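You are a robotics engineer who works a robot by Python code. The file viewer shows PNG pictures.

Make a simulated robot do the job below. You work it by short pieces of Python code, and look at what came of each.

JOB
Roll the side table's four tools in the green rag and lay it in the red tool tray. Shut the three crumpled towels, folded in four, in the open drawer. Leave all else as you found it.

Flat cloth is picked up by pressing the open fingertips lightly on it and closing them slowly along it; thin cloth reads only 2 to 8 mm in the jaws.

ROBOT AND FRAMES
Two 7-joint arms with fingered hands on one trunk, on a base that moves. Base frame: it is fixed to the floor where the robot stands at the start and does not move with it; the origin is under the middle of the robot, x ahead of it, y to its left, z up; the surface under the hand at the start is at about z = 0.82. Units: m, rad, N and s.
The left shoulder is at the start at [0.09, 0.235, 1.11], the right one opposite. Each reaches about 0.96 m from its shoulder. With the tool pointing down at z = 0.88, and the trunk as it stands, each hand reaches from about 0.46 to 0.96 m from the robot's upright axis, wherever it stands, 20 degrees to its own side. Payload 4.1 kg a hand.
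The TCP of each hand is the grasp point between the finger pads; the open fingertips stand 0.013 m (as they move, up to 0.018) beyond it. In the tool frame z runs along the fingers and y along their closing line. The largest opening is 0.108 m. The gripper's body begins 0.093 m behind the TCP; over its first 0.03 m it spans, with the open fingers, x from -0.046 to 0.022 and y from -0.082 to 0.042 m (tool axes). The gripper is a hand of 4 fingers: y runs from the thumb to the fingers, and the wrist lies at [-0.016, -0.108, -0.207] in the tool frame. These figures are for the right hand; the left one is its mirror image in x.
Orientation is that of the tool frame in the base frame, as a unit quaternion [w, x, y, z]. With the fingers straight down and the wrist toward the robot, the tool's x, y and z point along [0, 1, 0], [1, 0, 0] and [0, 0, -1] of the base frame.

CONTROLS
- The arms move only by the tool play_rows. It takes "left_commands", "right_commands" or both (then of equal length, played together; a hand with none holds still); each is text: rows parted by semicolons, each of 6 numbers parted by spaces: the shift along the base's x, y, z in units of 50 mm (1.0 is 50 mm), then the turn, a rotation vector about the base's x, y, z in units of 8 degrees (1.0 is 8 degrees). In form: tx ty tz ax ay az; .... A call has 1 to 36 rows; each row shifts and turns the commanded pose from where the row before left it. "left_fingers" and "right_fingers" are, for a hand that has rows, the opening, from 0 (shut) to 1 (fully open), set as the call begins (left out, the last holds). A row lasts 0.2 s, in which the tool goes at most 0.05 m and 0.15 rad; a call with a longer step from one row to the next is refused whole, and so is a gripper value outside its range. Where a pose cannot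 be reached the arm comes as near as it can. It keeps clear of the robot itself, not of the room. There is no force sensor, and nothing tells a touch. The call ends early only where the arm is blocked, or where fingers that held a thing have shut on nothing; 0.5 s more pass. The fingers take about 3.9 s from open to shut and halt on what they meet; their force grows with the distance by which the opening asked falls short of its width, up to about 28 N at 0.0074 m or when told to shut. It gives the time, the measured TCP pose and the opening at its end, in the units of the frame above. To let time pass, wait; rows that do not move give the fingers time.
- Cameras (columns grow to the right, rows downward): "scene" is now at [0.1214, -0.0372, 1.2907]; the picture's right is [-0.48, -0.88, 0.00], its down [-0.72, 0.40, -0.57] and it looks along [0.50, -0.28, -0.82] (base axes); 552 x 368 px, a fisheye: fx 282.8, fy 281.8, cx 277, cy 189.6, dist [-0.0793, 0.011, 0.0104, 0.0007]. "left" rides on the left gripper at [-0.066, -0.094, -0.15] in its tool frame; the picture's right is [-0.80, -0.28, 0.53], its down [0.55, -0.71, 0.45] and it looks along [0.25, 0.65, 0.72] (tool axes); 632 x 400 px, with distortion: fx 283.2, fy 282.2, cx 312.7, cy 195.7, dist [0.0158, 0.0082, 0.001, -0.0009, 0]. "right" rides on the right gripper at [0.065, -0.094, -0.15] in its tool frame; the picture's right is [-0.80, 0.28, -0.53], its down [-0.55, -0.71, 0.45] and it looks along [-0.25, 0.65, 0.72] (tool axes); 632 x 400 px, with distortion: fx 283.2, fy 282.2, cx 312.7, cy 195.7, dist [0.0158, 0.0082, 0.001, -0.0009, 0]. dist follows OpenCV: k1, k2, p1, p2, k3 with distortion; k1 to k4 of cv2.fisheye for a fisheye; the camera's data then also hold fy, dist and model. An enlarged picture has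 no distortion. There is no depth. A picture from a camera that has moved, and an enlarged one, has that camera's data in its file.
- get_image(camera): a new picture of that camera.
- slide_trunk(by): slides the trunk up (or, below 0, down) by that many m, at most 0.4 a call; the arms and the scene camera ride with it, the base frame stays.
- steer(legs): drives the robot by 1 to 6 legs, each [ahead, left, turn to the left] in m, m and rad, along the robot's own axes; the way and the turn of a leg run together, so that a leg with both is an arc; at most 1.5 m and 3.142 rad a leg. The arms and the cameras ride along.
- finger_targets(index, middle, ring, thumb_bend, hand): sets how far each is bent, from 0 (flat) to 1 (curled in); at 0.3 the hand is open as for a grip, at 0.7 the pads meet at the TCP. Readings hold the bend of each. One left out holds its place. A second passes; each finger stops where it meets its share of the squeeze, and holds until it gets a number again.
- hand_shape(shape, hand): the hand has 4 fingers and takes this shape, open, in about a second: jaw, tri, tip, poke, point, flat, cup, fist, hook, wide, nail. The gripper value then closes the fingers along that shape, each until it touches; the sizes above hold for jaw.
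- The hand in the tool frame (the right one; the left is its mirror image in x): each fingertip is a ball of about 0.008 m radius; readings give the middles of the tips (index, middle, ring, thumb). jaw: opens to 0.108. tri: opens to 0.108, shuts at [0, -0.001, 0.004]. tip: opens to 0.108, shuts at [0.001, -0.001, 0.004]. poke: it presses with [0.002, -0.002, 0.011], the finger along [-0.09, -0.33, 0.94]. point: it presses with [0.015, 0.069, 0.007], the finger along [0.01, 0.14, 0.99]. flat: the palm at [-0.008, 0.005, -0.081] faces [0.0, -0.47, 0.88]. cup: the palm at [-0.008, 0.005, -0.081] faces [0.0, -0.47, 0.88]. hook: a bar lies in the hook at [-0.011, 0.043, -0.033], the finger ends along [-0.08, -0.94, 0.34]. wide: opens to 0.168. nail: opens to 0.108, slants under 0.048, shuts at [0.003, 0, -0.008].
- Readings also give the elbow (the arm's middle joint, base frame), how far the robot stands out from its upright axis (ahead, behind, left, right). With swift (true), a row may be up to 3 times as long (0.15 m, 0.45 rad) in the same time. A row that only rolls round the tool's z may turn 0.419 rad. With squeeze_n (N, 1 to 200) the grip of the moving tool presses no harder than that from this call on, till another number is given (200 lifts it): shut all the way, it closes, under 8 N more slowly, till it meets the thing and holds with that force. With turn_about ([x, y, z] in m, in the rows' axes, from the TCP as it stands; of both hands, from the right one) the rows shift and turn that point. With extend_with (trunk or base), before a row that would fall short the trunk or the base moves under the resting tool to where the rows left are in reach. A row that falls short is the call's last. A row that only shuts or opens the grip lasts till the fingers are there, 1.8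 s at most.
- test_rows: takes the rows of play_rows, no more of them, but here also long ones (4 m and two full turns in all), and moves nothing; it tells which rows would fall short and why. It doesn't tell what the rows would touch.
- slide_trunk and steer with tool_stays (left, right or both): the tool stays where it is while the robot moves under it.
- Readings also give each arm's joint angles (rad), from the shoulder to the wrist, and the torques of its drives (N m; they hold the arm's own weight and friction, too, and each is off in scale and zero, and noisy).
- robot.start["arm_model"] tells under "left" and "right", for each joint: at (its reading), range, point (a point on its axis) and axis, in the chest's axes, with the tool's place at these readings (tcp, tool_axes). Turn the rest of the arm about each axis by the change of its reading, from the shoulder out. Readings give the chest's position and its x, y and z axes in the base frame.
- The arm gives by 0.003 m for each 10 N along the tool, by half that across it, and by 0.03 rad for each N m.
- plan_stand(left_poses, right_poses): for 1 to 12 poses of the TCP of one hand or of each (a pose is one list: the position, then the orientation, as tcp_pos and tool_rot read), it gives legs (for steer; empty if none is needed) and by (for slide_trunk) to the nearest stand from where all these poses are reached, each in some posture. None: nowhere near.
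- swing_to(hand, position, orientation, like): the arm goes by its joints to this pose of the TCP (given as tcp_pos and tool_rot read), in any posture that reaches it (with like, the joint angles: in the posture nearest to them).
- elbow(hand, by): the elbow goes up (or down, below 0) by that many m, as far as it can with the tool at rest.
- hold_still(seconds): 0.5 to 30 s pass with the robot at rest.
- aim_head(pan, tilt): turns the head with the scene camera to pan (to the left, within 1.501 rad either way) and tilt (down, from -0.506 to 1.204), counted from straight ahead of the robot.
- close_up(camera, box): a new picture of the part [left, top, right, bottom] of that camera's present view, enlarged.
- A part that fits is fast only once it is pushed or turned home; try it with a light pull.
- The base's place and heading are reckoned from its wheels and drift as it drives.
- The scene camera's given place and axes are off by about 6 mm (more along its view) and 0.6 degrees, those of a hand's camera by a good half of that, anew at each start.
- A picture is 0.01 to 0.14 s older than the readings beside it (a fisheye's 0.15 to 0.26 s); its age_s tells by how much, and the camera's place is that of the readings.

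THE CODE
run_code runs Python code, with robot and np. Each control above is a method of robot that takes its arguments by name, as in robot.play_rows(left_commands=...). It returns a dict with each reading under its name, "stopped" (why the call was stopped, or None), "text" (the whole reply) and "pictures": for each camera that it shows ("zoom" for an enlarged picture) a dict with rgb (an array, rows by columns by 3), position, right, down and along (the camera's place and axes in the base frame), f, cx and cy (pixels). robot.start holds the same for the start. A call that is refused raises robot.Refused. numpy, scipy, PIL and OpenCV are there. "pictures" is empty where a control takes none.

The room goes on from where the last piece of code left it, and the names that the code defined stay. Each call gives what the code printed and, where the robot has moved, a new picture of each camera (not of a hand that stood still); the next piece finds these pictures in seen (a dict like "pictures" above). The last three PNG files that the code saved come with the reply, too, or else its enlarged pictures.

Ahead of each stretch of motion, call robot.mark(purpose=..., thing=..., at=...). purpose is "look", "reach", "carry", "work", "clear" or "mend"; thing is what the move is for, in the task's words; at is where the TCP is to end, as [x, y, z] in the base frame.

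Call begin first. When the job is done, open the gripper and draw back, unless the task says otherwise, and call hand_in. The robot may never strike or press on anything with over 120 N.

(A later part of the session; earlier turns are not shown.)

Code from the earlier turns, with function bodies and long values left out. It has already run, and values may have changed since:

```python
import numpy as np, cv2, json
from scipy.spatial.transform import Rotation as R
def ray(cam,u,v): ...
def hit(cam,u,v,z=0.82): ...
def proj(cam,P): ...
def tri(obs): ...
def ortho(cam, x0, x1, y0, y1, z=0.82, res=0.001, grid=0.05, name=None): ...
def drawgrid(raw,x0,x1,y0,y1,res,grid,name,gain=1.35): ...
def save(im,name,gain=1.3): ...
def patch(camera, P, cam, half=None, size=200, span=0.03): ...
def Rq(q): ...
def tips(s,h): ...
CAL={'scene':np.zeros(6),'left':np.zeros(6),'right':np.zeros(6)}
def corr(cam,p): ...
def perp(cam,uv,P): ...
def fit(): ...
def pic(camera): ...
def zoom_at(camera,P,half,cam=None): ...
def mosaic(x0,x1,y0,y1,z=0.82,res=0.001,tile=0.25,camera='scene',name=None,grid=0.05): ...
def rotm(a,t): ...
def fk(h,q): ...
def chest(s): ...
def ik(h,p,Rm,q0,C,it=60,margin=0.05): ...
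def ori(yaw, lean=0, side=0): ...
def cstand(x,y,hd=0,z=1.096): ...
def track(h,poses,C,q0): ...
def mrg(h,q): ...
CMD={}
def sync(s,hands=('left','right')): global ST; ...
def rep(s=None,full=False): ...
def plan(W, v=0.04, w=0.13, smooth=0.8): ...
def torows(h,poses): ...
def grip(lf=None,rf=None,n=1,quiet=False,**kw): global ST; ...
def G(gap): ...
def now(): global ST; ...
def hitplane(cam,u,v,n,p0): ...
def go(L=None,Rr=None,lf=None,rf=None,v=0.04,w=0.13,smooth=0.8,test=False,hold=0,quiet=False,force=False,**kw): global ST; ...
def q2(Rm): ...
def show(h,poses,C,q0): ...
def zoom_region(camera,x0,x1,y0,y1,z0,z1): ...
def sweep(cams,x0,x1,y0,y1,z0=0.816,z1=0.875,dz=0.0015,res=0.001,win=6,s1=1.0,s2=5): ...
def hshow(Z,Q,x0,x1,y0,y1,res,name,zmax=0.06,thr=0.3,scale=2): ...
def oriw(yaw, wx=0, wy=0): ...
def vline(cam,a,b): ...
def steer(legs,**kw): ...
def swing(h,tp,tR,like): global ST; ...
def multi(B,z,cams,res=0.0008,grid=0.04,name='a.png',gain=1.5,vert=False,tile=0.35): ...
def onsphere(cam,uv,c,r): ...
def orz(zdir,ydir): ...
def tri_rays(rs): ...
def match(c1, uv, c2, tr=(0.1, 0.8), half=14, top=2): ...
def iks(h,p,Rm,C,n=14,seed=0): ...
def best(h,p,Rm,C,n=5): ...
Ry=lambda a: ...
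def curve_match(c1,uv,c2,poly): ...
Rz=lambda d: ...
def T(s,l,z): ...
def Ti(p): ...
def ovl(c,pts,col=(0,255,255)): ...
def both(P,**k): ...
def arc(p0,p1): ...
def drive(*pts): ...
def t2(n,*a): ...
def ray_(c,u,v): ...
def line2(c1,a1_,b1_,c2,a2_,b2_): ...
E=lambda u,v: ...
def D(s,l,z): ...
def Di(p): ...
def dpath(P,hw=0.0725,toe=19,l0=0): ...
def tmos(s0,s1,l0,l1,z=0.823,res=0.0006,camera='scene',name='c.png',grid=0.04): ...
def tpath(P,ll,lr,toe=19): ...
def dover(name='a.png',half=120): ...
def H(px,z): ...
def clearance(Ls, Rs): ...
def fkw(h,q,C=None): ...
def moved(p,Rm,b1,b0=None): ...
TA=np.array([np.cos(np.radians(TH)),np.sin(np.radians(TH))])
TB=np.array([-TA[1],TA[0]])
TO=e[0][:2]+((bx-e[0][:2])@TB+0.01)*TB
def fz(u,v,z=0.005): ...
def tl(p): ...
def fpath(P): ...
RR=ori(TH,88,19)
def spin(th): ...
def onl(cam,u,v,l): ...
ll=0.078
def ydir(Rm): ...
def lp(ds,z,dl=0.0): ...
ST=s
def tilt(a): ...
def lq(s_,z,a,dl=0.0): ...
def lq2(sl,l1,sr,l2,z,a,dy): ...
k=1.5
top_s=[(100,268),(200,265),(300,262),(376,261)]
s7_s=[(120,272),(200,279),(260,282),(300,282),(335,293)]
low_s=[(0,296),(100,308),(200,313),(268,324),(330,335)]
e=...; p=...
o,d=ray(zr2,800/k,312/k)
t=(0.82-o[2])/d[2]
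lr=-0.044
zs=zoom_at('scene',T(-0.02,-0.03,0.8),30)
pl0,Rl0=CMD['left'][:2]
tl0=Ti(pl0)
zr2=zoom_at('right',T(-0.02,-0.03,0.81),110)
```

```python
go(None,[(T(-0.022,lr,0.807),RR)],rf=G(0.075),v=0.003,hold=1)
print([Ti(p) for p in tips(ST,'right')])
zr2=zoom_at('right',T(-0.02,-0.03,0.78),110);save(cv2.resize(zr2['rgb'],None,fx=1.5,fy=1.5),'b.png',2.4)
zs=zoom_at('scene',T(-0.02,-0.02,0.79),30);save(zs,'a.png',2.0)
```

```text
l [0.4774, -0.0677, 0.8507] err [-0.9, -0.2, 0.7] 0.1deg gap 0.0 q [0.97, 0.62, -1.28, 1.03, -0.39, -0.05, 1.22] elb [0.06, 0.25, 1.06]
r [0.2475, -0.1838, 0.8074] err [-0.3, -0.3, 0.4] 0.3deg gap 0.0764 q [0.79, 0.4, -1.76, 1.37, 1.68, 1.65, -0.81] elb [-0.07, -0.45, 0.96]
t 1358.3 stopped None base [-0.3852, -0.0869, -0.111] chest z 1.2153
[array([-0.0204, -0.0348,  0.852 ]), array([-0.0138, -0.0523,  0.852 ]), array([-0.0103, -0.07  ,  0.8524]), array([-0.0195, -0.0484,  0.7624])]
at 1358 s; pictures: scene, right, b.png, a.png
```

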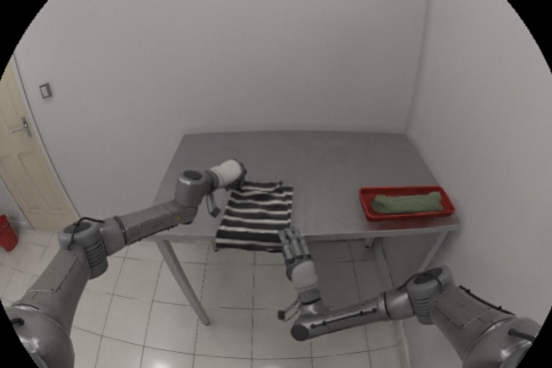

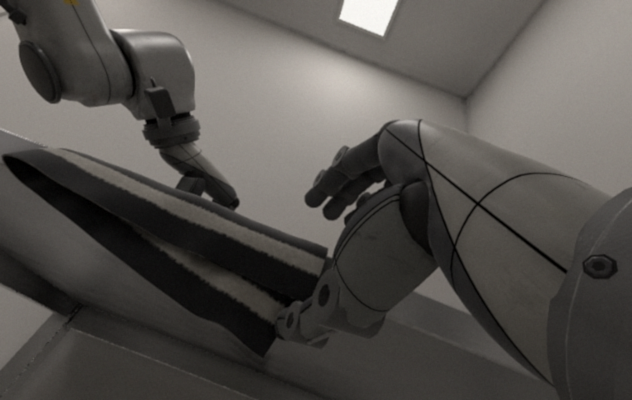

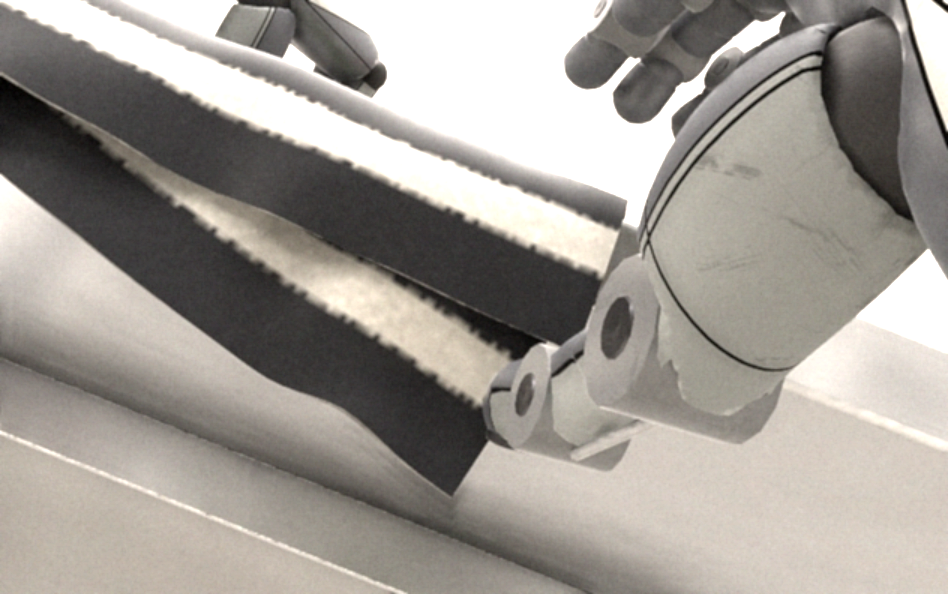

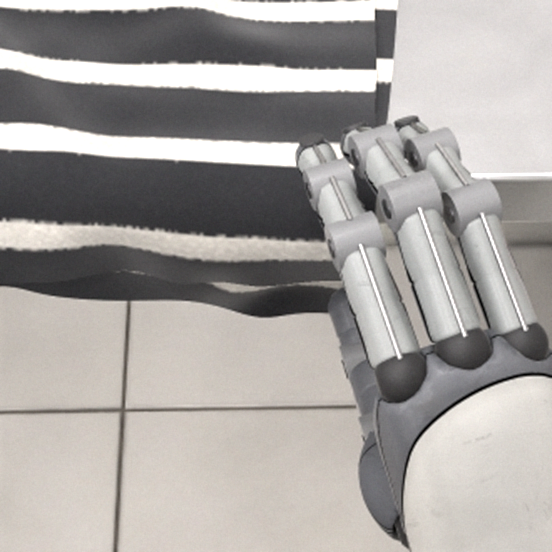

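```python
def ons(cam,u,v,s_):
    o,d=ray(cam,u,v);t=(s_-(o[:2]-TO)@TA)/(d[:2]@TA);return Ti(o+t*d)
for n,uv in (('top edge at s7 low',(603,278)),('top hem near thumb',(545,340)),('top hem',(450,296)),('low corner',(453,495)),('low edge s7',(487,410))):
    print(n,[ons(zr2,uv[0]/k,uv[1]/k,s_).tolist() for s_ in (-0.012,-0.022)])
top_s=[(120,271),(200,282),(260,287),(330,287)]
for uv in ((500,320),(450,296),(360,257),(280,215)):
    p,e,q=curve_match(zr2,(uv[0]/k,uv[1]/k),zs,top_s);print('top hem',Ti(p),e)
low_s=[(130,302),(200,304),(250,316),(330,313)]
for uv in ((453,495),(400,455),(340,405),(270,380)):
    p,e,q=curve_match(zr2,(uv[0]/k,uv[1]/k),zs,low_s);print('low hem',Ti(p),e)
```

```text
top edge at s7 low [[-0.012, -0.0568, 0.7995], [-0.022, -0.0554, 0.795]]
top hem near thumb [[-0.012, -0.0482, 0.7803], [-0.022, -0.0473, 0.7769]]
top hem [[-0.012, -0.0243, 0.7816], [-0.022, -0.0248, 0.7781]]
low corner [[-0.012, -0.0407, 0.745], [-0.022, -0.0402, 0.7436]]
low edge s7 [[-0.012, -0.0413, 0.7619], [-0.022, -0.0408, 0.7596]]
top hem [-0.0195 -0.0373  0.778 ] [0.0002, 0.0002]
top hem [-0.0196 -0.0252  0.779 ] [0.0002, 0.0002]
top hem [-0.0188 -0.003   0.78  ] [0.0002, 0.0002]
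top hem [-0.0168  0.0173  0.782 ] [0.0, 0.0]
low hem [-0.007  -0.0411  0.746 ] [0.0001, 0.0001]
low hem [-0.0094 -0.0272  0.748 ] [0.0002, 0.0002]
low hem [-0.0129 -0.0125  0.752 ] [0.0002, 0.0002]
low hem [-0.0093  0.0029  0.752 ] [0.0001, 0.0001]
at 1358 s; pictures: none, as the robot has not moved
```

```python
lr=-0.039
go(None,[(T(-0.0135,lr,0.808),RR),(T(-0.0135,lr,0.822),RR),(T(-0.022,lr,0.836),RR),(T(-0.024,lr,0.85),RR)],v=0.005,smooth=0.4)
print([Ti(p) for p in tips(ST,'right')])
zr2=zoom_at('right',T(-0.02,-0.03,0.8),110);save(cv2.resize(zr2['rgb'],None,fx=1.5,fy=1.5),'b.png',2.4)
zs=zoom_at('scene',T(-0.02,-0.02,0.79),30);save(zs,'a.png',2.0)
```

```text
l [0.4774, -0.0678, 0.8506] err [-0.9, -0.3, 0.6] 0.1deg gap 0.0 q [0.97, 0.62, -1.28, 1.03, -0.39, -0.05, 1.22] elb [0.06, 0.25, 1.06]
r [0.2459, -0.1784, 0.85] err [-0.4, -0.1, 0.0] 0.3deg gap 0.0764 q [0.84, 0.47, -1.74, 1.55, 1.71, 1.63, -0.92] elb [-0.06, -0.47, 0.98]
t 1361.2 stopped None base [-0.3852, -0.0869, -0.111] chest z 1.215
[array([-0.0226, -0.0295,  0.8946]), array([-0.016 , -0.047 ,  0.8946]), array([-0.0125, -0.0647,  0.895 ]), array([-0.0215, -0.0432,  0.805 ])]
at 1361 s; pictures: scene, right, b.png, a.png
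```

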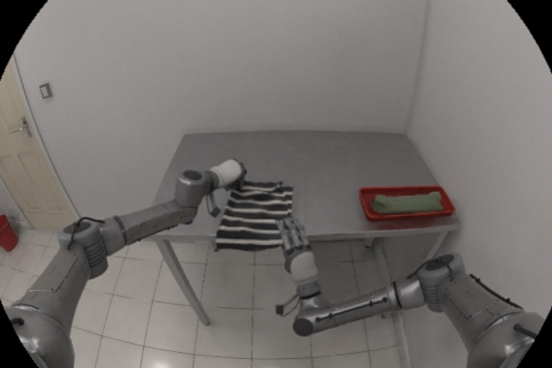

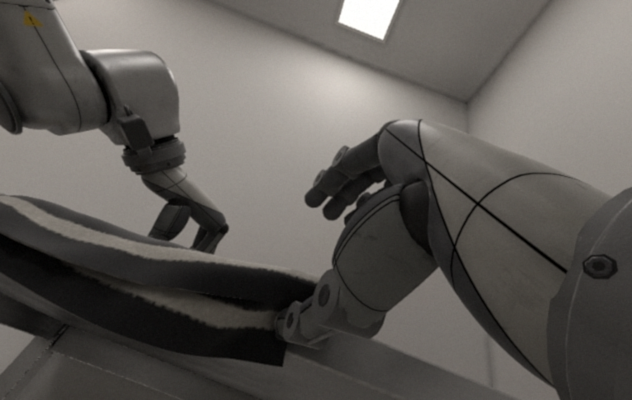

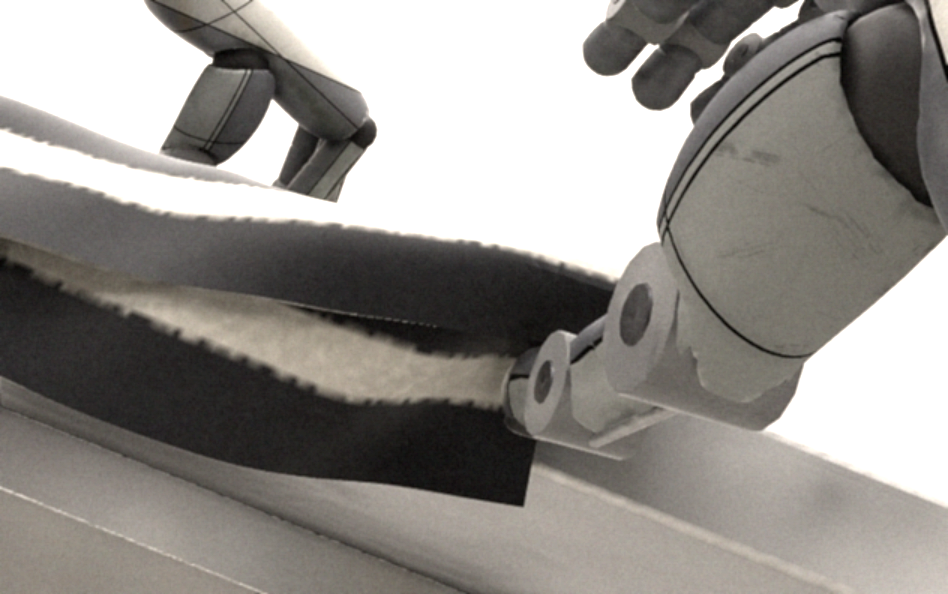

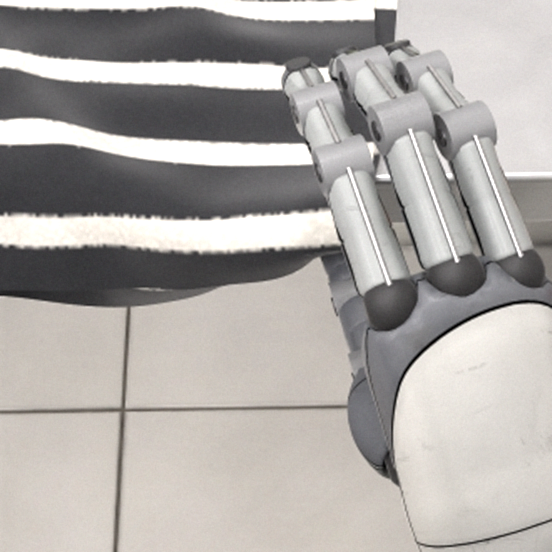

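```python
def rollS(a): return R.from_rotvec(np.array([TA[0],TA[1],0])*np.radians(a)).as_matrix()
lr=0.118
WR0=[(T(-0.024,-0.039,0.807),RR),(T(-0.06,-0.035,0.805),RR),(T(-0.065,0.04,0.806),RR),(T(-0.055,lr,0.807),RR)]
WR1=[(T(0.002,lr,0.808),RR),(T(-0.02,lr,0.83),RR),(T(-0.02,0.09,0.92),rollS(25)@RR),(T(-0.02,0.02,1.02),rollS(50)@RR),(T(-0.02,-0.08,1.06),rollS(55)@RR)]
print((rollS(50)@RR).round(2))
show('right',WR0+WR1,chest(ST),np.array(ST['right_joint angles']))
go(None,WR0+WR1,v=0.03,test=True)
pl0,Rl0=CMD['left'][:2];tl0=Ti(pl0);print(tl0)
show('left',[(T(0.196,0.07,0.94),Rl0),(T(0.196,0.0,1.04),Rl0),(T(0.196,-0.09,1.07),Rl0)],chest(ST),np.array(ST['left_joint angles']))
```

```text
[[-0.27 -0.04  0.96]
 [ 0.63 -0.77  0.14]
 [ 0.73  0.64  0.23]]
r [ 0.25 -0.18  0.81] err 0.000 [ 0.77  0.39 -1.73  1.36  1.66  1.62 -0.81] elb [-0.07 -0.45  0.95]
r [ 0.21 -0.17  0.8 ] err 0.000 [ 0.72  0.41 -1.72  1.45  1.6   1.63 -0.88] elb [-0.09 -0.46  0.94]
r [ 0.21 -0.1   0.81] err 0.000 [ 0.69  0.26 -1.66  1.36  1.58  1.57 -0.95] elb [-0.09 -0.4   0.92]
r [ 0.23 -0.02  0.81] err 0.000 [ 0.69  0.06 -1.59  1.14  1.57  1.51 -0.93] elb [-0.09 -0.33  0.92]
r [ 0.29 -0.02  0.81] err 0.000 [ 0.75 -0.03 -1.55  0.89  1.59  1.45 -0.77] elb [-0.08 -0.29  0.93]
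r [ 0.27 -0.02  0.83] err 0.000 [ 0.73  0.07 -1.53  1.14  1.58  1.44 -0.92] elb [-0.08 -0.33  0.93]
r [ 0.26 -0.05  0.92] err 0.000 [ 0.71  0.11 -1.36  1.36  1.58  1.56 -0.77] elb [-0.08 -0.35  0.93]
r [ 0.26 -0.12  1.02] err 0.000 [ 0.66  0.2  -1.15  1.7   1.63  1.6  -0.67] elb [-0.09 -0.38  0.92]
r [ 0.25 -0.22  1.06] err 0.000 [ 0.58  0.4  -1.01  1.97  1.71  1.53 -0.67] elb [-0.12 -0.46  0.92]
24 rows: every row is in reach
[0.196 0.094 0.85 ]
l [ 0.48 -0.09  0.94] err 0.000 [ 1.22  0.73 -1.55  1.2  -0.24 -0.16  1.37] elb [0.09 0.26 1.15]
l [ 0.47 -0.16  1.04] err 0.000 [ 1.54  0.7  -1.8   1.31  0.01 -0.26  1.45] elb [0.11 0.21 1.25]
l [ 0.46 -0.25  1.07] err 0.000 [ 1.68  0.53 -1.89  1.23  0.19 -0.32  1.44] elb [0.11 0.14 1.28]
at 1361 s; pictures: scene
```

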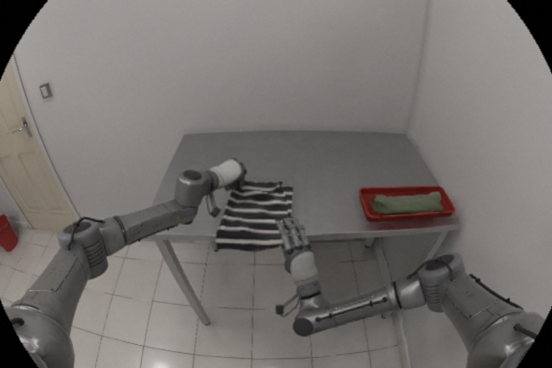

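```python
robot.mark(purpose='mend',thing='black towel',at=T(-0.02,lr,0.829).tolist())
go(None,WR0[:1],v=0.008,quiet=True)
RlB=tilt(-17)@Rl0
WL=[(pl0,tilt(-6)@Rl0),(pl0,tilt(-12)@Rl0),(pl0,RlB)]
go(WL,WR0[1:],v=0.025)
zr2=zoom_at('right',T(-0.02,0.1,0.79),130);save(cv2.resize(zr2['rgb'],None,fx=1.5,fy=1.5),'b.png',2.4)
tmos(-0.08,0.30,-0.16,0.2,z=0.823,res=0.0005)
print([Ti(p) for p in tips(ST,'right')])
```

```text
l [0.4777, -0.068, 0.8511] err [-0.6, -0.5, 1.1] 0.3deg gap 0.0 q [1.29, 0.63, -1.82, 0.92, -0.09, 0.14, 1.55] elb [0.1, 0.22, 1.15]
r [0.2306, -0.0186, 0.8072] err [-0.3, 0.4, 0.2] 0.3deg gap 0.0764 q [0.78, 0.05, -1.73, 1.16, 1.71, 1.62, -0.94] elb [-0.07, -0.32, 0.93]
t 1365.9 stopped None base [-0.3852, -0.0869, -0.111] chest z 1.215
[array([-0.0535,  0.128 ,  0.8518]), array([-0.0469,  0.1105,  0.8518]), array([-0.0434,  0.0928,  0.8522]), array([-0.0525,  0.1144,  0.7622])]
at 1366 s; pictures: scene, right, left, b.png, c.png
```

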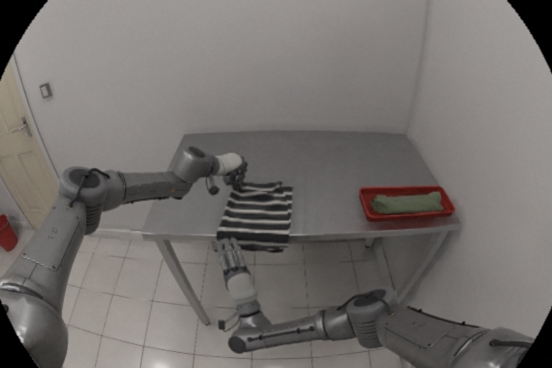

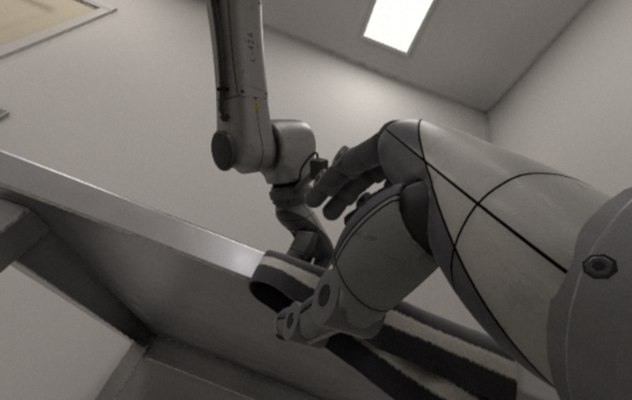

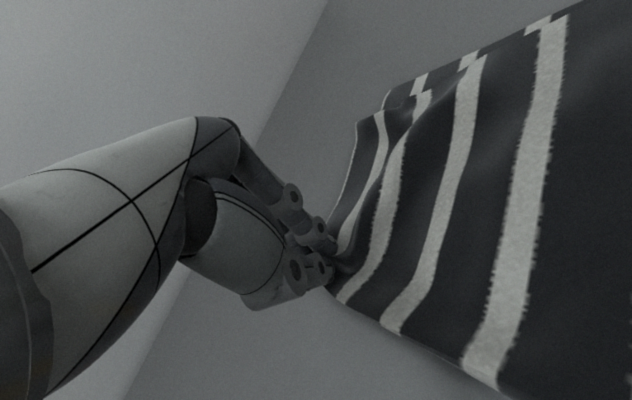

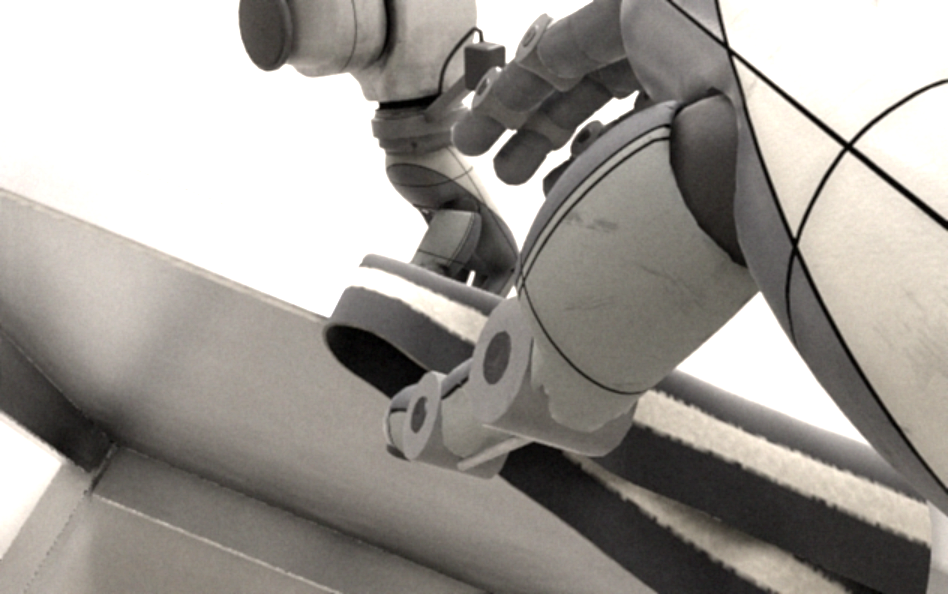

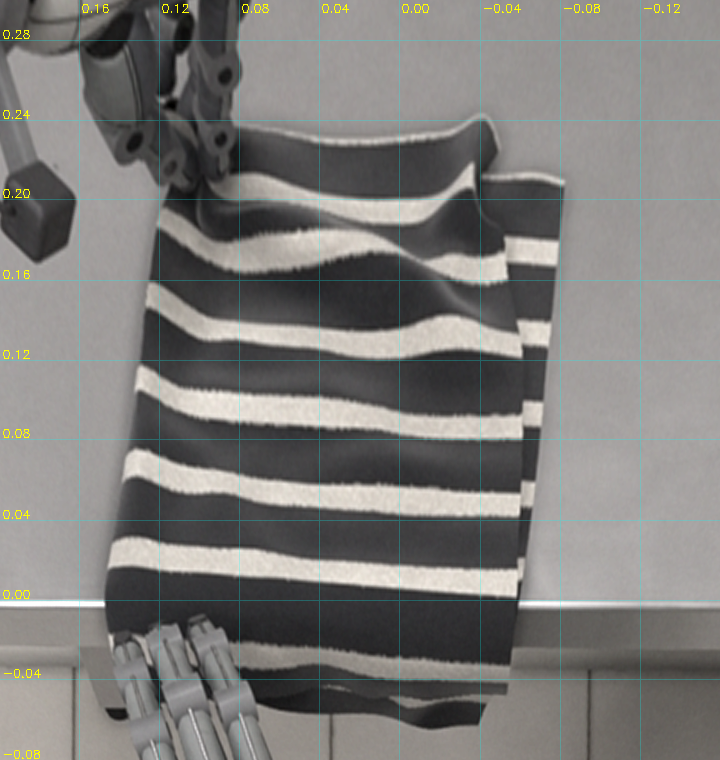

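```python
print([ons(zr2,u/k,v/k,-0.012).tolist() for u,v in ((325,335),(350,368),(390,397),(510,483))])
lr=0.124
zlow=min(ons(zr2,390/k,397/k,-0.012)[2],ons(zr2,510/k,483/k,-0.012)[2]);print(zlow)
zt=float(min(0.807,zlow-0.012+0.045));print(zt)
go(None,[(T(-0.03,lr,zt),RR),(T(0.004,lr,zt),RR)],v=0.012,quiet=True)
go(None,[(T(0.003,lr,0.826),RR),(T(-0.017,lr,0.83),RR),(T(-0.02,lr,0.848),RR)],v=0.007)
zr2=zoom_at('right',T(-0.02,0.11,0.81),110);save(cv2.resize(zr2['rgb'],None,fx=1.5,fy=1.5),'b.png',2.4)
zs=zoom_at('scene',T(-0.02,0.11,0.81),32);save(zs,'a.png',2.0)
```

```text
[[-0.012, 0.1482, 0.7881], [-0.012, 0.1368, 0.7816], [-0.012, 0.122, 0.778], [-0.012, 0.0794, 0.768]]
0.768
0.801
l [0.4776, -0.0676, 0.8508] err [-0.7, -0.1, 0.8] 0.3deg gap 0.0 q [1.29, 0.63, -1.82, 0.93, -0.09, 0.14, 1.55] elb [0.1, 0.22, 1.15]
r [0.2656, -0.0171, 0.849] err [-0.7, -0.6, 1.0] 0.3deg gap 0.0764 q [0.78, 0.1, -1.55, 1.24, 1.64, 1.46, -0.99] elb [-0.07, -0.34, 0.94]
t 1371.6 stopped None base [-0.3852, -0.0869, -0.111] chest z 1.2148
at 1372 s; pictures: scene, right, b.png, a.png
```

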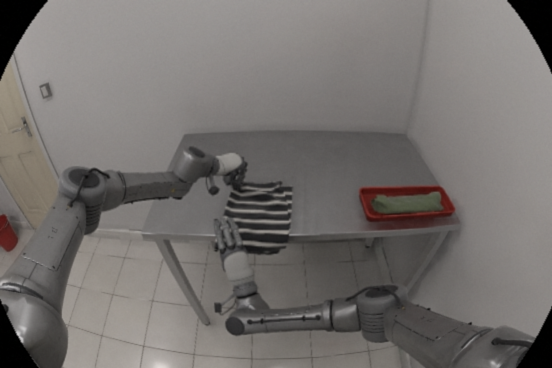

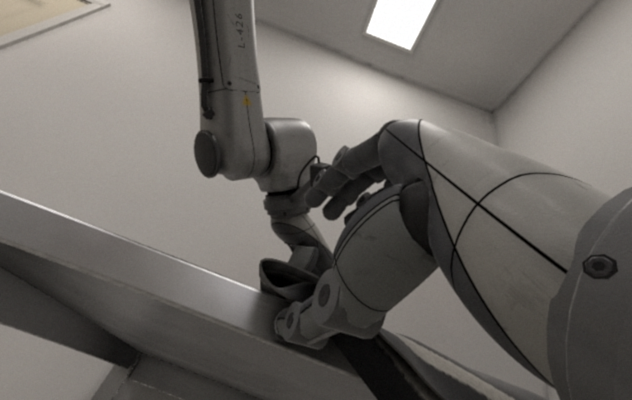

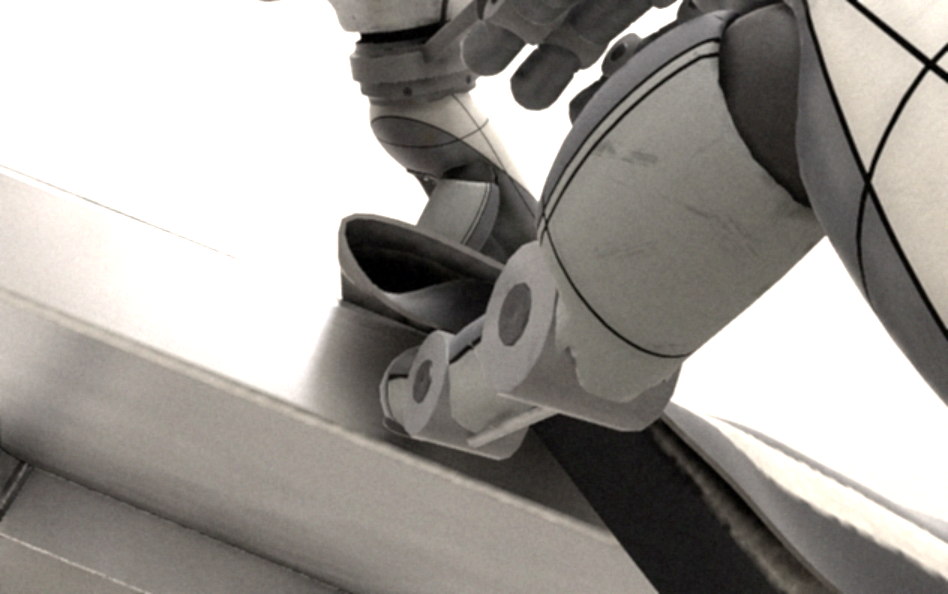

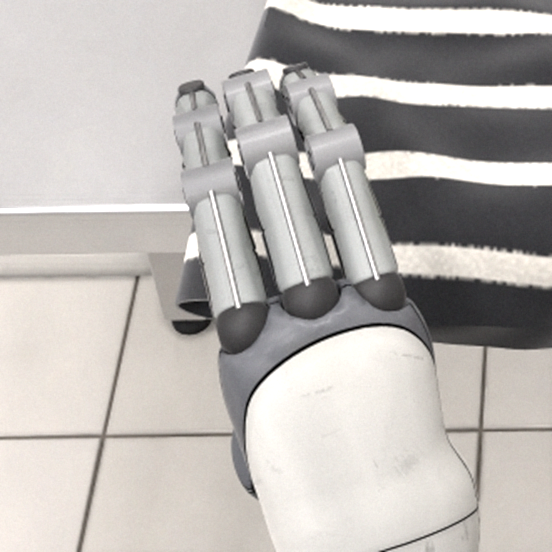

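```python
go(None,[(T(-0.021,lr,0.829),RR)],v=0.002,rf=0,squeeze_n=12,hold=4,quiet=True)
print(ST['right_fingertips'])
WL=[(T(0.196,0.085,0.90),RlB),(T(0.197,0.035,0.985),RlB),(T(0.197,-0.03,1.045),RlB),(T(0.197,-0.075,1.06),RlB)]
WR=[(T(-0.021,0.108,0.885),rollS(15)@RR),(T(-0.022,0.048,0.98),rollS(38)@RR),(T(-0.022,-0.027,1.045),rollS(52)@RR),(T(-0.022,-0.075,1.06),rollS(55)@RR)]
robot.mark(purpose='mend',thing='black towel',at=WR[-1][0].tolist())
go(WL,WR,v=0.018,w=0.1,hold=3)
zs=zoom_at('scene',T(0.08,-0.07,0.95),70);save(cv2.resize(zs['rgb'],None,fx=1.4,fy=1.4),'a.png',1.8)
zl=zoom_at('left',T(0.1,-0.07,0.95),190);zr=zoom_at('right',T(0.05,-0.07,0.97),190);save([zl,zr],'b.png',2.0)
```

```text
[[0.0083, 0.0028, 0.0043], [-0.0092, 0.0019, 0.0044], [-0.0272, 0.0, -0.0003], [0.0014, -0.0114, 0.004]]
l [0.4617, -0.2364, 1.0603] err [-1.0, -0.6, 0.3] 0.3deg gap 0.0 q [1.86, 0.45, -2.26, 0.99, 0.01, 0.17, 2.11] elb [0.1, 0.09, 1.34]
r [0.2448, -0.2143, 1.0601] err [0.0, 0.0, 0.1] 0.3deg gap 0.0 q [0.7, 0.45, -1.15, 1.98, 1.78, 1.7, -0.67] elb [-0.08, -0.47, 0.96]
t 1384.4 stopped None base [-0.3852, -0.0869, -0.111] chest z 1.2146
at 1385 s; pictures: scene, right, left, a.png, b.png
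```

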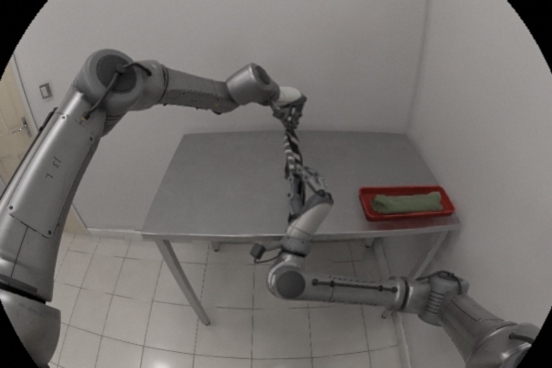

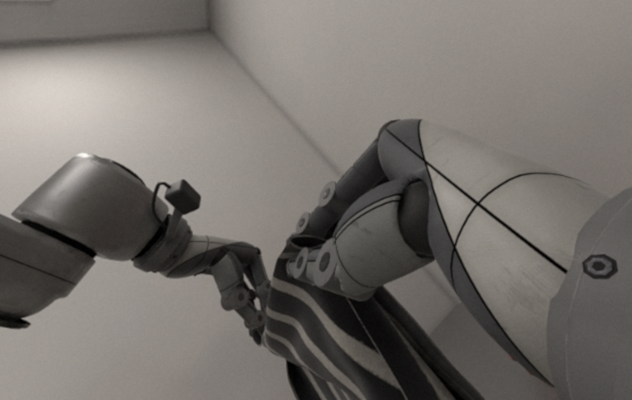

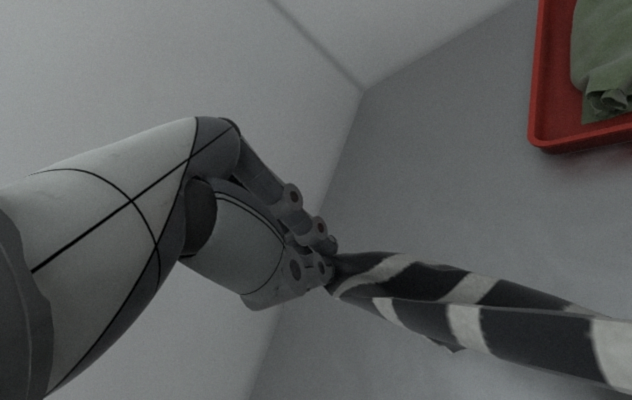

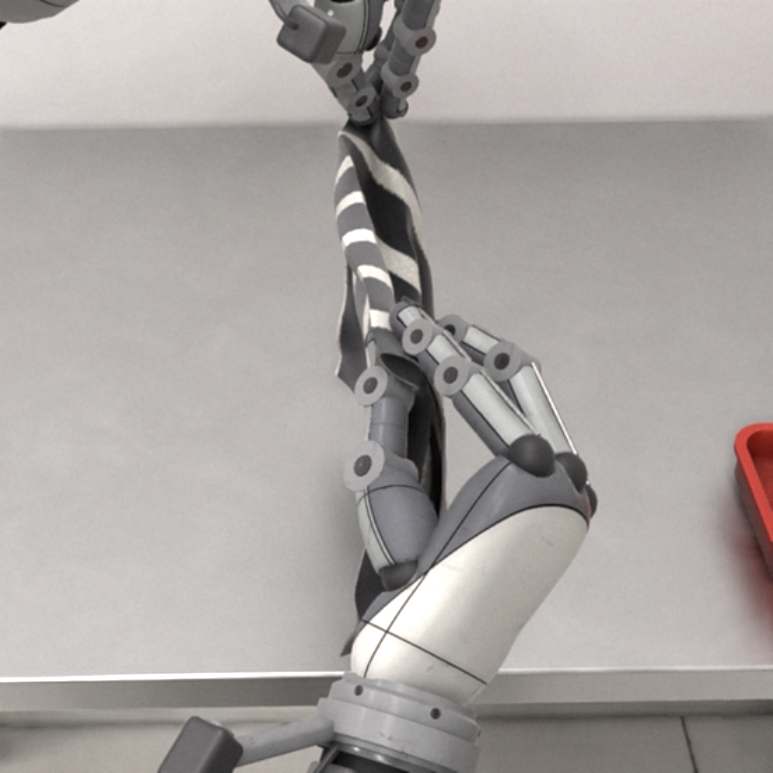

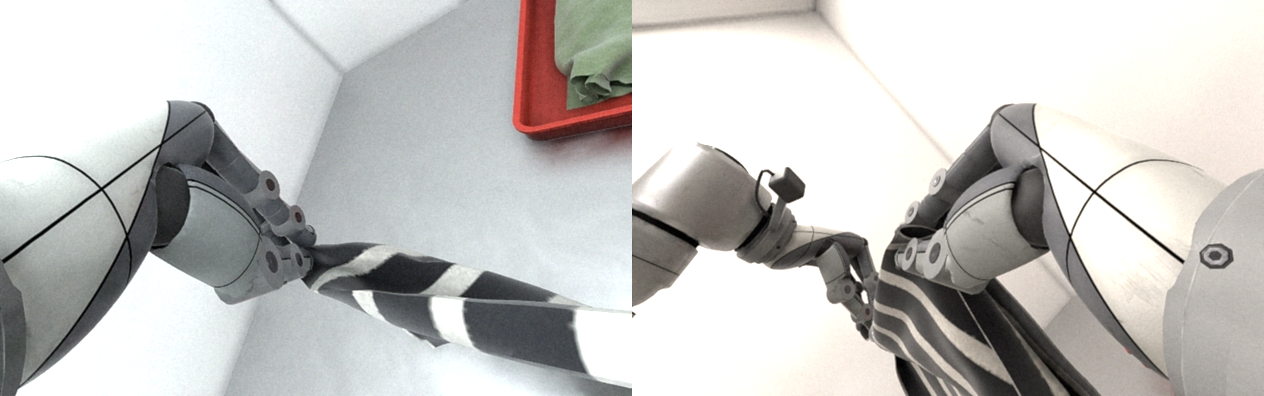

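```python
zs2=zoom_at('scene',T(0.2,-0.06,0.9),26);zl2=corr(robot.close_up(camera='left',box=[380,290,540,390])['pictures']['zoom'],CAL['left'])
save([zs2,zl2],'a.png',2.0)
p,e=tri([(zs,335/1.4,372/1.4),(zl,437,346)]);print('far corner?',Ti(p),e)
print('near corner',[ons(zs,343/1.4,655/1.4,s_).tolist() for s_ in (-0.03,-0.05,-0.07)])
```

```text
far corner? [ 0.2023 -0.0541  0.8678] [0.0016, 0.0016]
near corner [[-0.03, -0.0474, 0.8701], [-0.05, -0.0462, 0.8934], [-0.07, -0.045, 0.9167]]
at 1386 s; pictures: a.png
```

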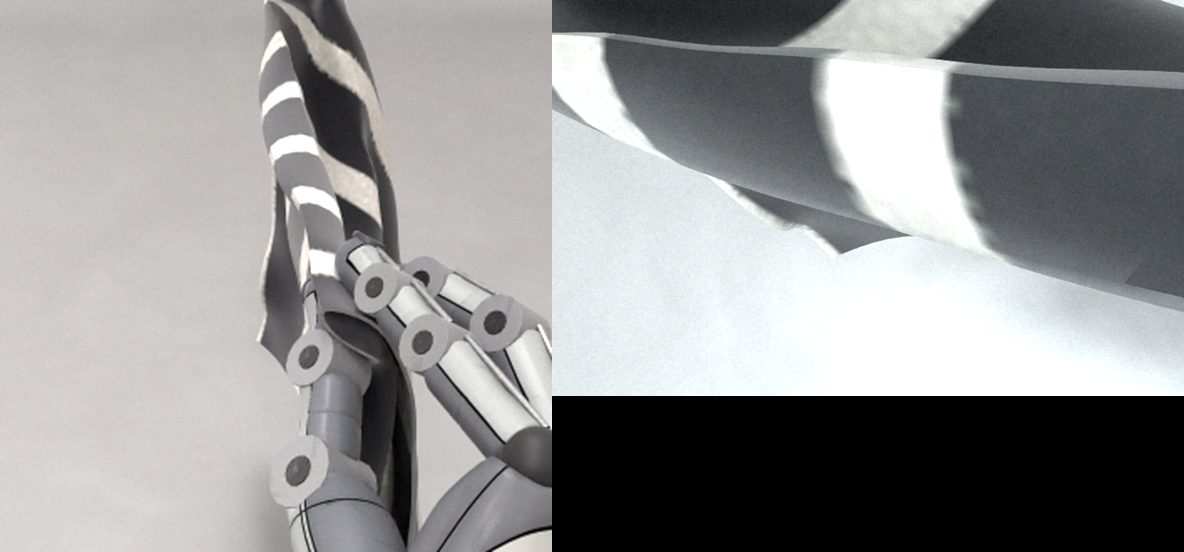

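```python
rep(full=True)
print(ll, lr)
a=pic('scene'); b=pic('left'); c=pic('right')
```

```text
l [0.4617, -0.2364, 1.0603] err [-1.0, -0.6, 0.3] 0.3deg gap 0.0 q [1.86, 0.45, -2.26, 0.99, 0.01, 0.17, 2.11] elb [0.1, 0.09, 1.34]
   tips [[-0.0093, -0.0016, 0.003], [0.0084, 0.0014, 0.0054], [0.028, -0.0001, 0.0008], [-0.0009, -0.0143, 0.0028]] bend [0.71, 0.71, 0.72, 0.66] tq [30.73, 8.78, 4.74, -4.58, 1.04, -0.78, 0.0]
r [0.2448, -0.2143, 1.0601] err [0.0, 0.0, 0.1] 0.3deg gap 0.0 q [0.7, 0.45, -1.15, 1.98, 1.78, 1.7, -0.67] elb [-0.08, -0.47, 0.96]
   tips [[0.0083, 0.0028, 0.0043], [-0.0092, 0.0019, 0.0044], [-0.0272, 0.0, -0.0003], [0.0014, -0.0114, 0.004]] bend [0.7, 0.71, 0.72, 0.7] tq [16.67, 2.41, 7.17, 5.65, -1.53, -0.34, -0.04]
t 1384.4 stopped None base [-0.3852, -0.0869, -0.111] chest z 1.2146
0.078 0.124
at 1386 s; pictures: none, as the robot has not moved
```

```python
a=pic('scene'); b=pic('left'); c=pic('right')
save(a,'a.png',1.5); save([b,c],'b.png',1.5)
z=zoom_at('scene',T(0.09,-0.07,0.96),110); save(z,'c.png',1.8)
print(Ti(CMD['left'][0]),Ti(CMD['right'][0]))
print(np.round(CMD['left'][1],3)); print(np.round(CMD['right'][1],3)); print(np.round(RlB,3)); print(np.round(RR,3), TA, TB)
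```

```text
[ 0.197 -0.075  1.06 ] [-0.022 -0.075  1.06 ]
[[ 0.783  0.529  0.329]
 [ 0.582 -0.809 -0.085]
 [ 0.221  0.258 -0.941]]
[[-0.272 -0.046  0.961]
 [ 0.562 -0.818  0.12 ]
 [ 0.781  0.573  0.248]]
[[ 0.783  0.529  0.329]
 [ 0.582 -0.809 -0.085]
 [ 0.221  0.258 -0.941]]
[[-0.231  0.035  0.972]
 [ 0.973 -0.003  0.231]
 [ 0.011  0.999 -0.033]] [ 0.99517682 -0.09809739] [0.09809739 0.99517682]
at 1386 s; pictures: a.png, b.png, c.png
```

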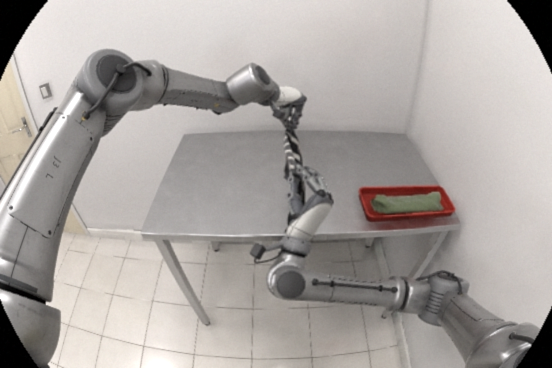

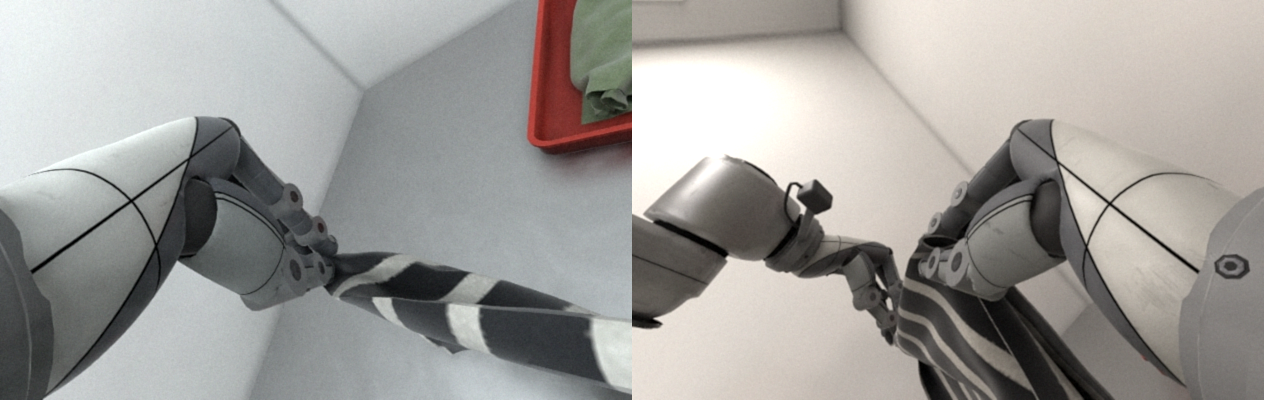

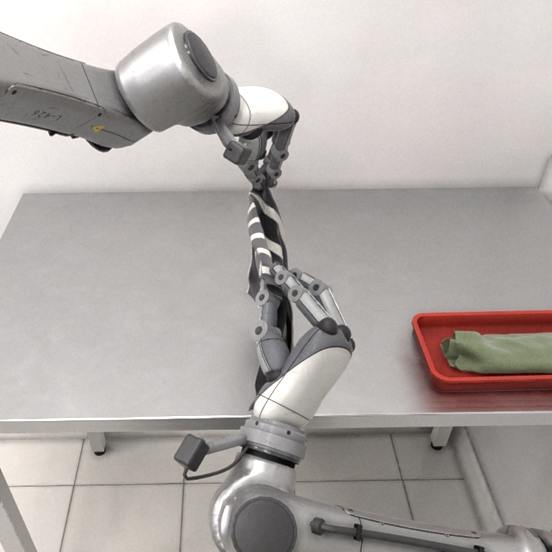

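```python
def lay(P): 
    return [(T(0.197,l,zl),RlB) for l,zl,zr,ro in P],[(T(-0.022,l,zr),rollS(ro)@RR) for l,zl,zr,ro in P]
P1=[(-0.07,1.02,1.02,55),(-0.035,0.992,0.992,54),(0.025,0.95,0.95,46),(0.08,0.895,0.893,30)]
P2=[(0.112,0.86,0.85,12),(0.122,0.848,0.829,0)]
Lp,Rp=lay(P1+P2)
print(go(Lp,Rp,v=0.02,test=True))
show('right',Rp,chest(ST),np.array(ST['right_joint angles']))
show('left',Lp,chest(ST),np.array(ST['left_joint angles']))
```

```text
19 rows: every row is in reach
True
r [ 0.25 -0.21  1.02] err 0.000 [ 0.64  0.4  -1.16  1.87  1.72  1.67 -0.57] elb [-0.1  -0.46  0.94]
r [ 0.25 -0.17  0.99] err 0.000 [ 0.62  0.3  -1.17  1.74  1.66  1.66 -0.54] elb [-0.1  -0.42  0.92]
r [ 0.25 -0.11  0.95] err 0.000 [ 0.61  0.15 -1.21  1.51  1.56  1.61 -0.55] elb [-0.11 -0.37  0.91]
r [ 0.26 -0.06  0.89] err 0.000 [ 0.62  0.04 -1.28  1.24  1.47  1.54 -0.62] elb [-0.11 -0.33  0.9 ]
r [ 0.26 -0.03  0.85] err 0.000 [ 0.63  0.02 -1.35  1.11  1.43  1.43 -0.77] elb [-0.11 -0.31  0.91]
r [ 0.26 -0.02  0.83] err 0.000 [ 0.64  0.04 -1.38  1.12  1.42  1.33 -0.91] elb [-0.1  -0.32  0.91]
l [ 0.46 -0.23  1.02] err 0.000 [ 1.77  0.43 -2.22  0.94 -0.01  0.15  2.06] elb [0.11 0.1  1.3 ]
l [ 0.47 -0.2   0.99] err 0.000 [ 1.69  0.49 -2.15  0.98 -0.06  0.13  1.99] elb [0.12 0.13 1.28]
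l [ 0.47 -0.14  0.95] err 0.000 [ 1.55  0.59 -2.03  1.   -0.13  0.12  1.88] elb [0.11 0.18 1.24]
l [ 0.48 -0.08  0.9 ] err 0.000 [ 1.38  0.64 -1.88  0.95 -0.18  0.16  1.73] elb [0.11 0.21 1.18]
l [ 0.48 -0.05  0.86] err 0.000 [ 1.27  0.65 -1.78  0.88 -0.19  0.2   1.63] elb [0.1  0.22 1.15]
l [ 0.48 -0.04  0.85] err 0.000 [ 1.24  0.64 -1.74  0.85 -0.2   0.22  1.59] elb [0.09 0.23 1.14]
at 1386 s; pictures: scene
```

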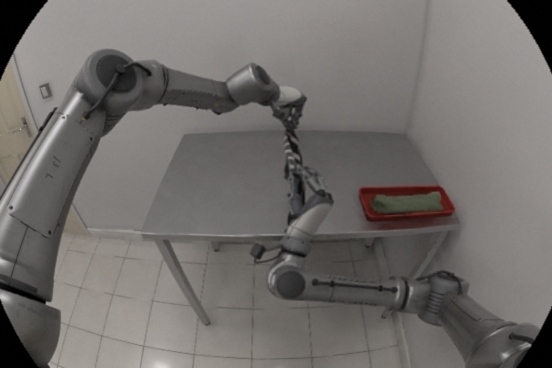

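```python
robot.mark(purpose='work',thing='black striped towel: lay the half-folded towel flat',at=T(-0.022,0.122,0.829).tolist())
Lp,Rp=lay(P1)
go(Lp,Rp,v=0.016)
z=zoom_at('scene',T(0.09,0.02,0.86),90); save(z,'c.png',1.8)
b=pic('left'); c=pic('right'); save([b,c],'b.png',1.5)
```

```text
l [0.4768, -0.0818, 0.8953] err [-1.1, -0.3, 0.3] 0.3deg gap 0.0 q [1.39, 0.66, -1.88, 0.99, -0.15, 0.13, 1.71] elb [0.1, 0.22, 1.19]
r [0.2594, -0.0602, 0.8932] err [-0.6, -0.1, 0.2] 0.5deg gap 0.0 q [0.68, 0.07, -1.37, 1.27, 1.56, 1.62, -0.64] elb [-0.09, -0.33, 0.92]
t 1390.2 stopped None base [-0.3852, -0.0869, -0.111] chest z 1.2148
at 1390 s; pictures: scene, right, left, c.png, b.png
```

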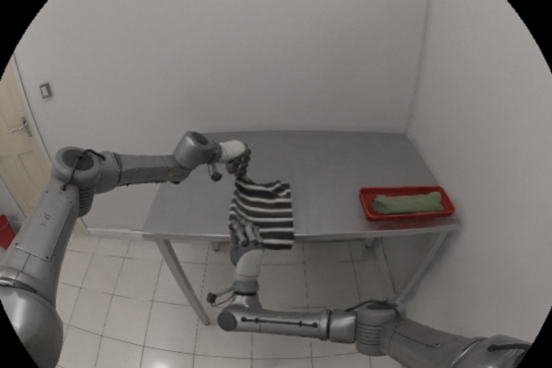

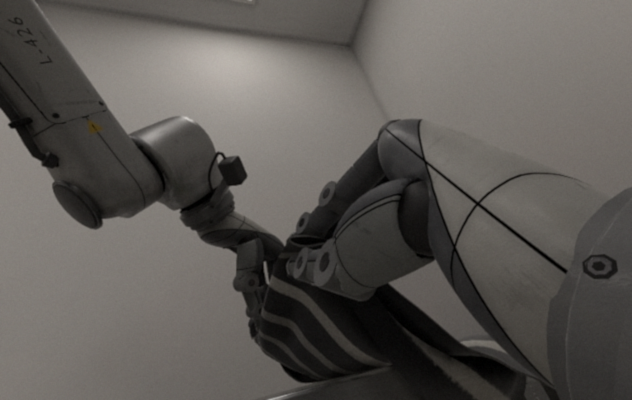

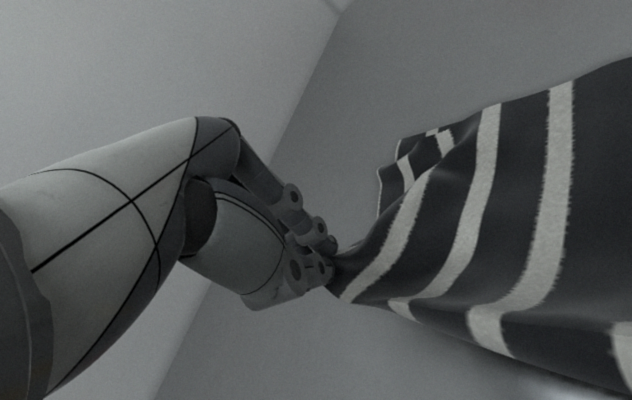

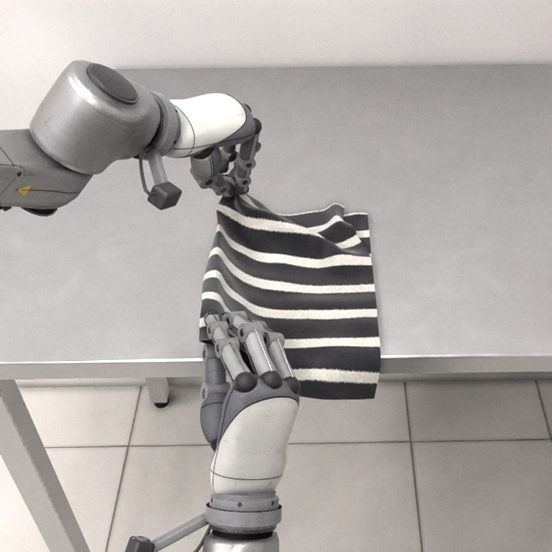

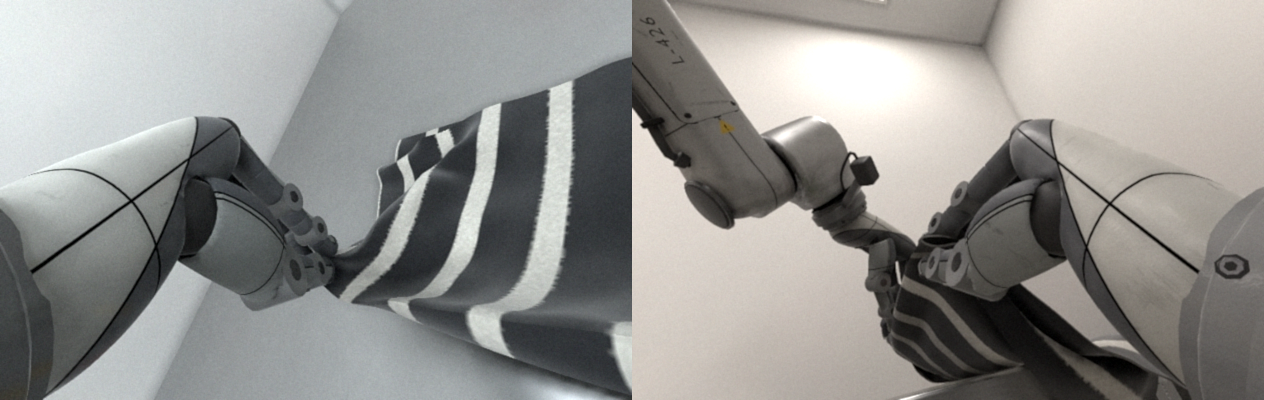

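```python
cam=tmos(-0.1,0.3,-0.16,0.2)
z=zoom_at('scene',T(0.17,-0.03,0.84),46); save(z,'a.png',2.0)
z2=zoom_at('left',T(0.19,-0.04,0.83),70); z3=zoom_at('right',T(0.0,-0.02,0.84),130); save([z2,z3],'b.png',2.0)
```

```text
at 1390 s; pictures: c.png, a.png, b.png
```

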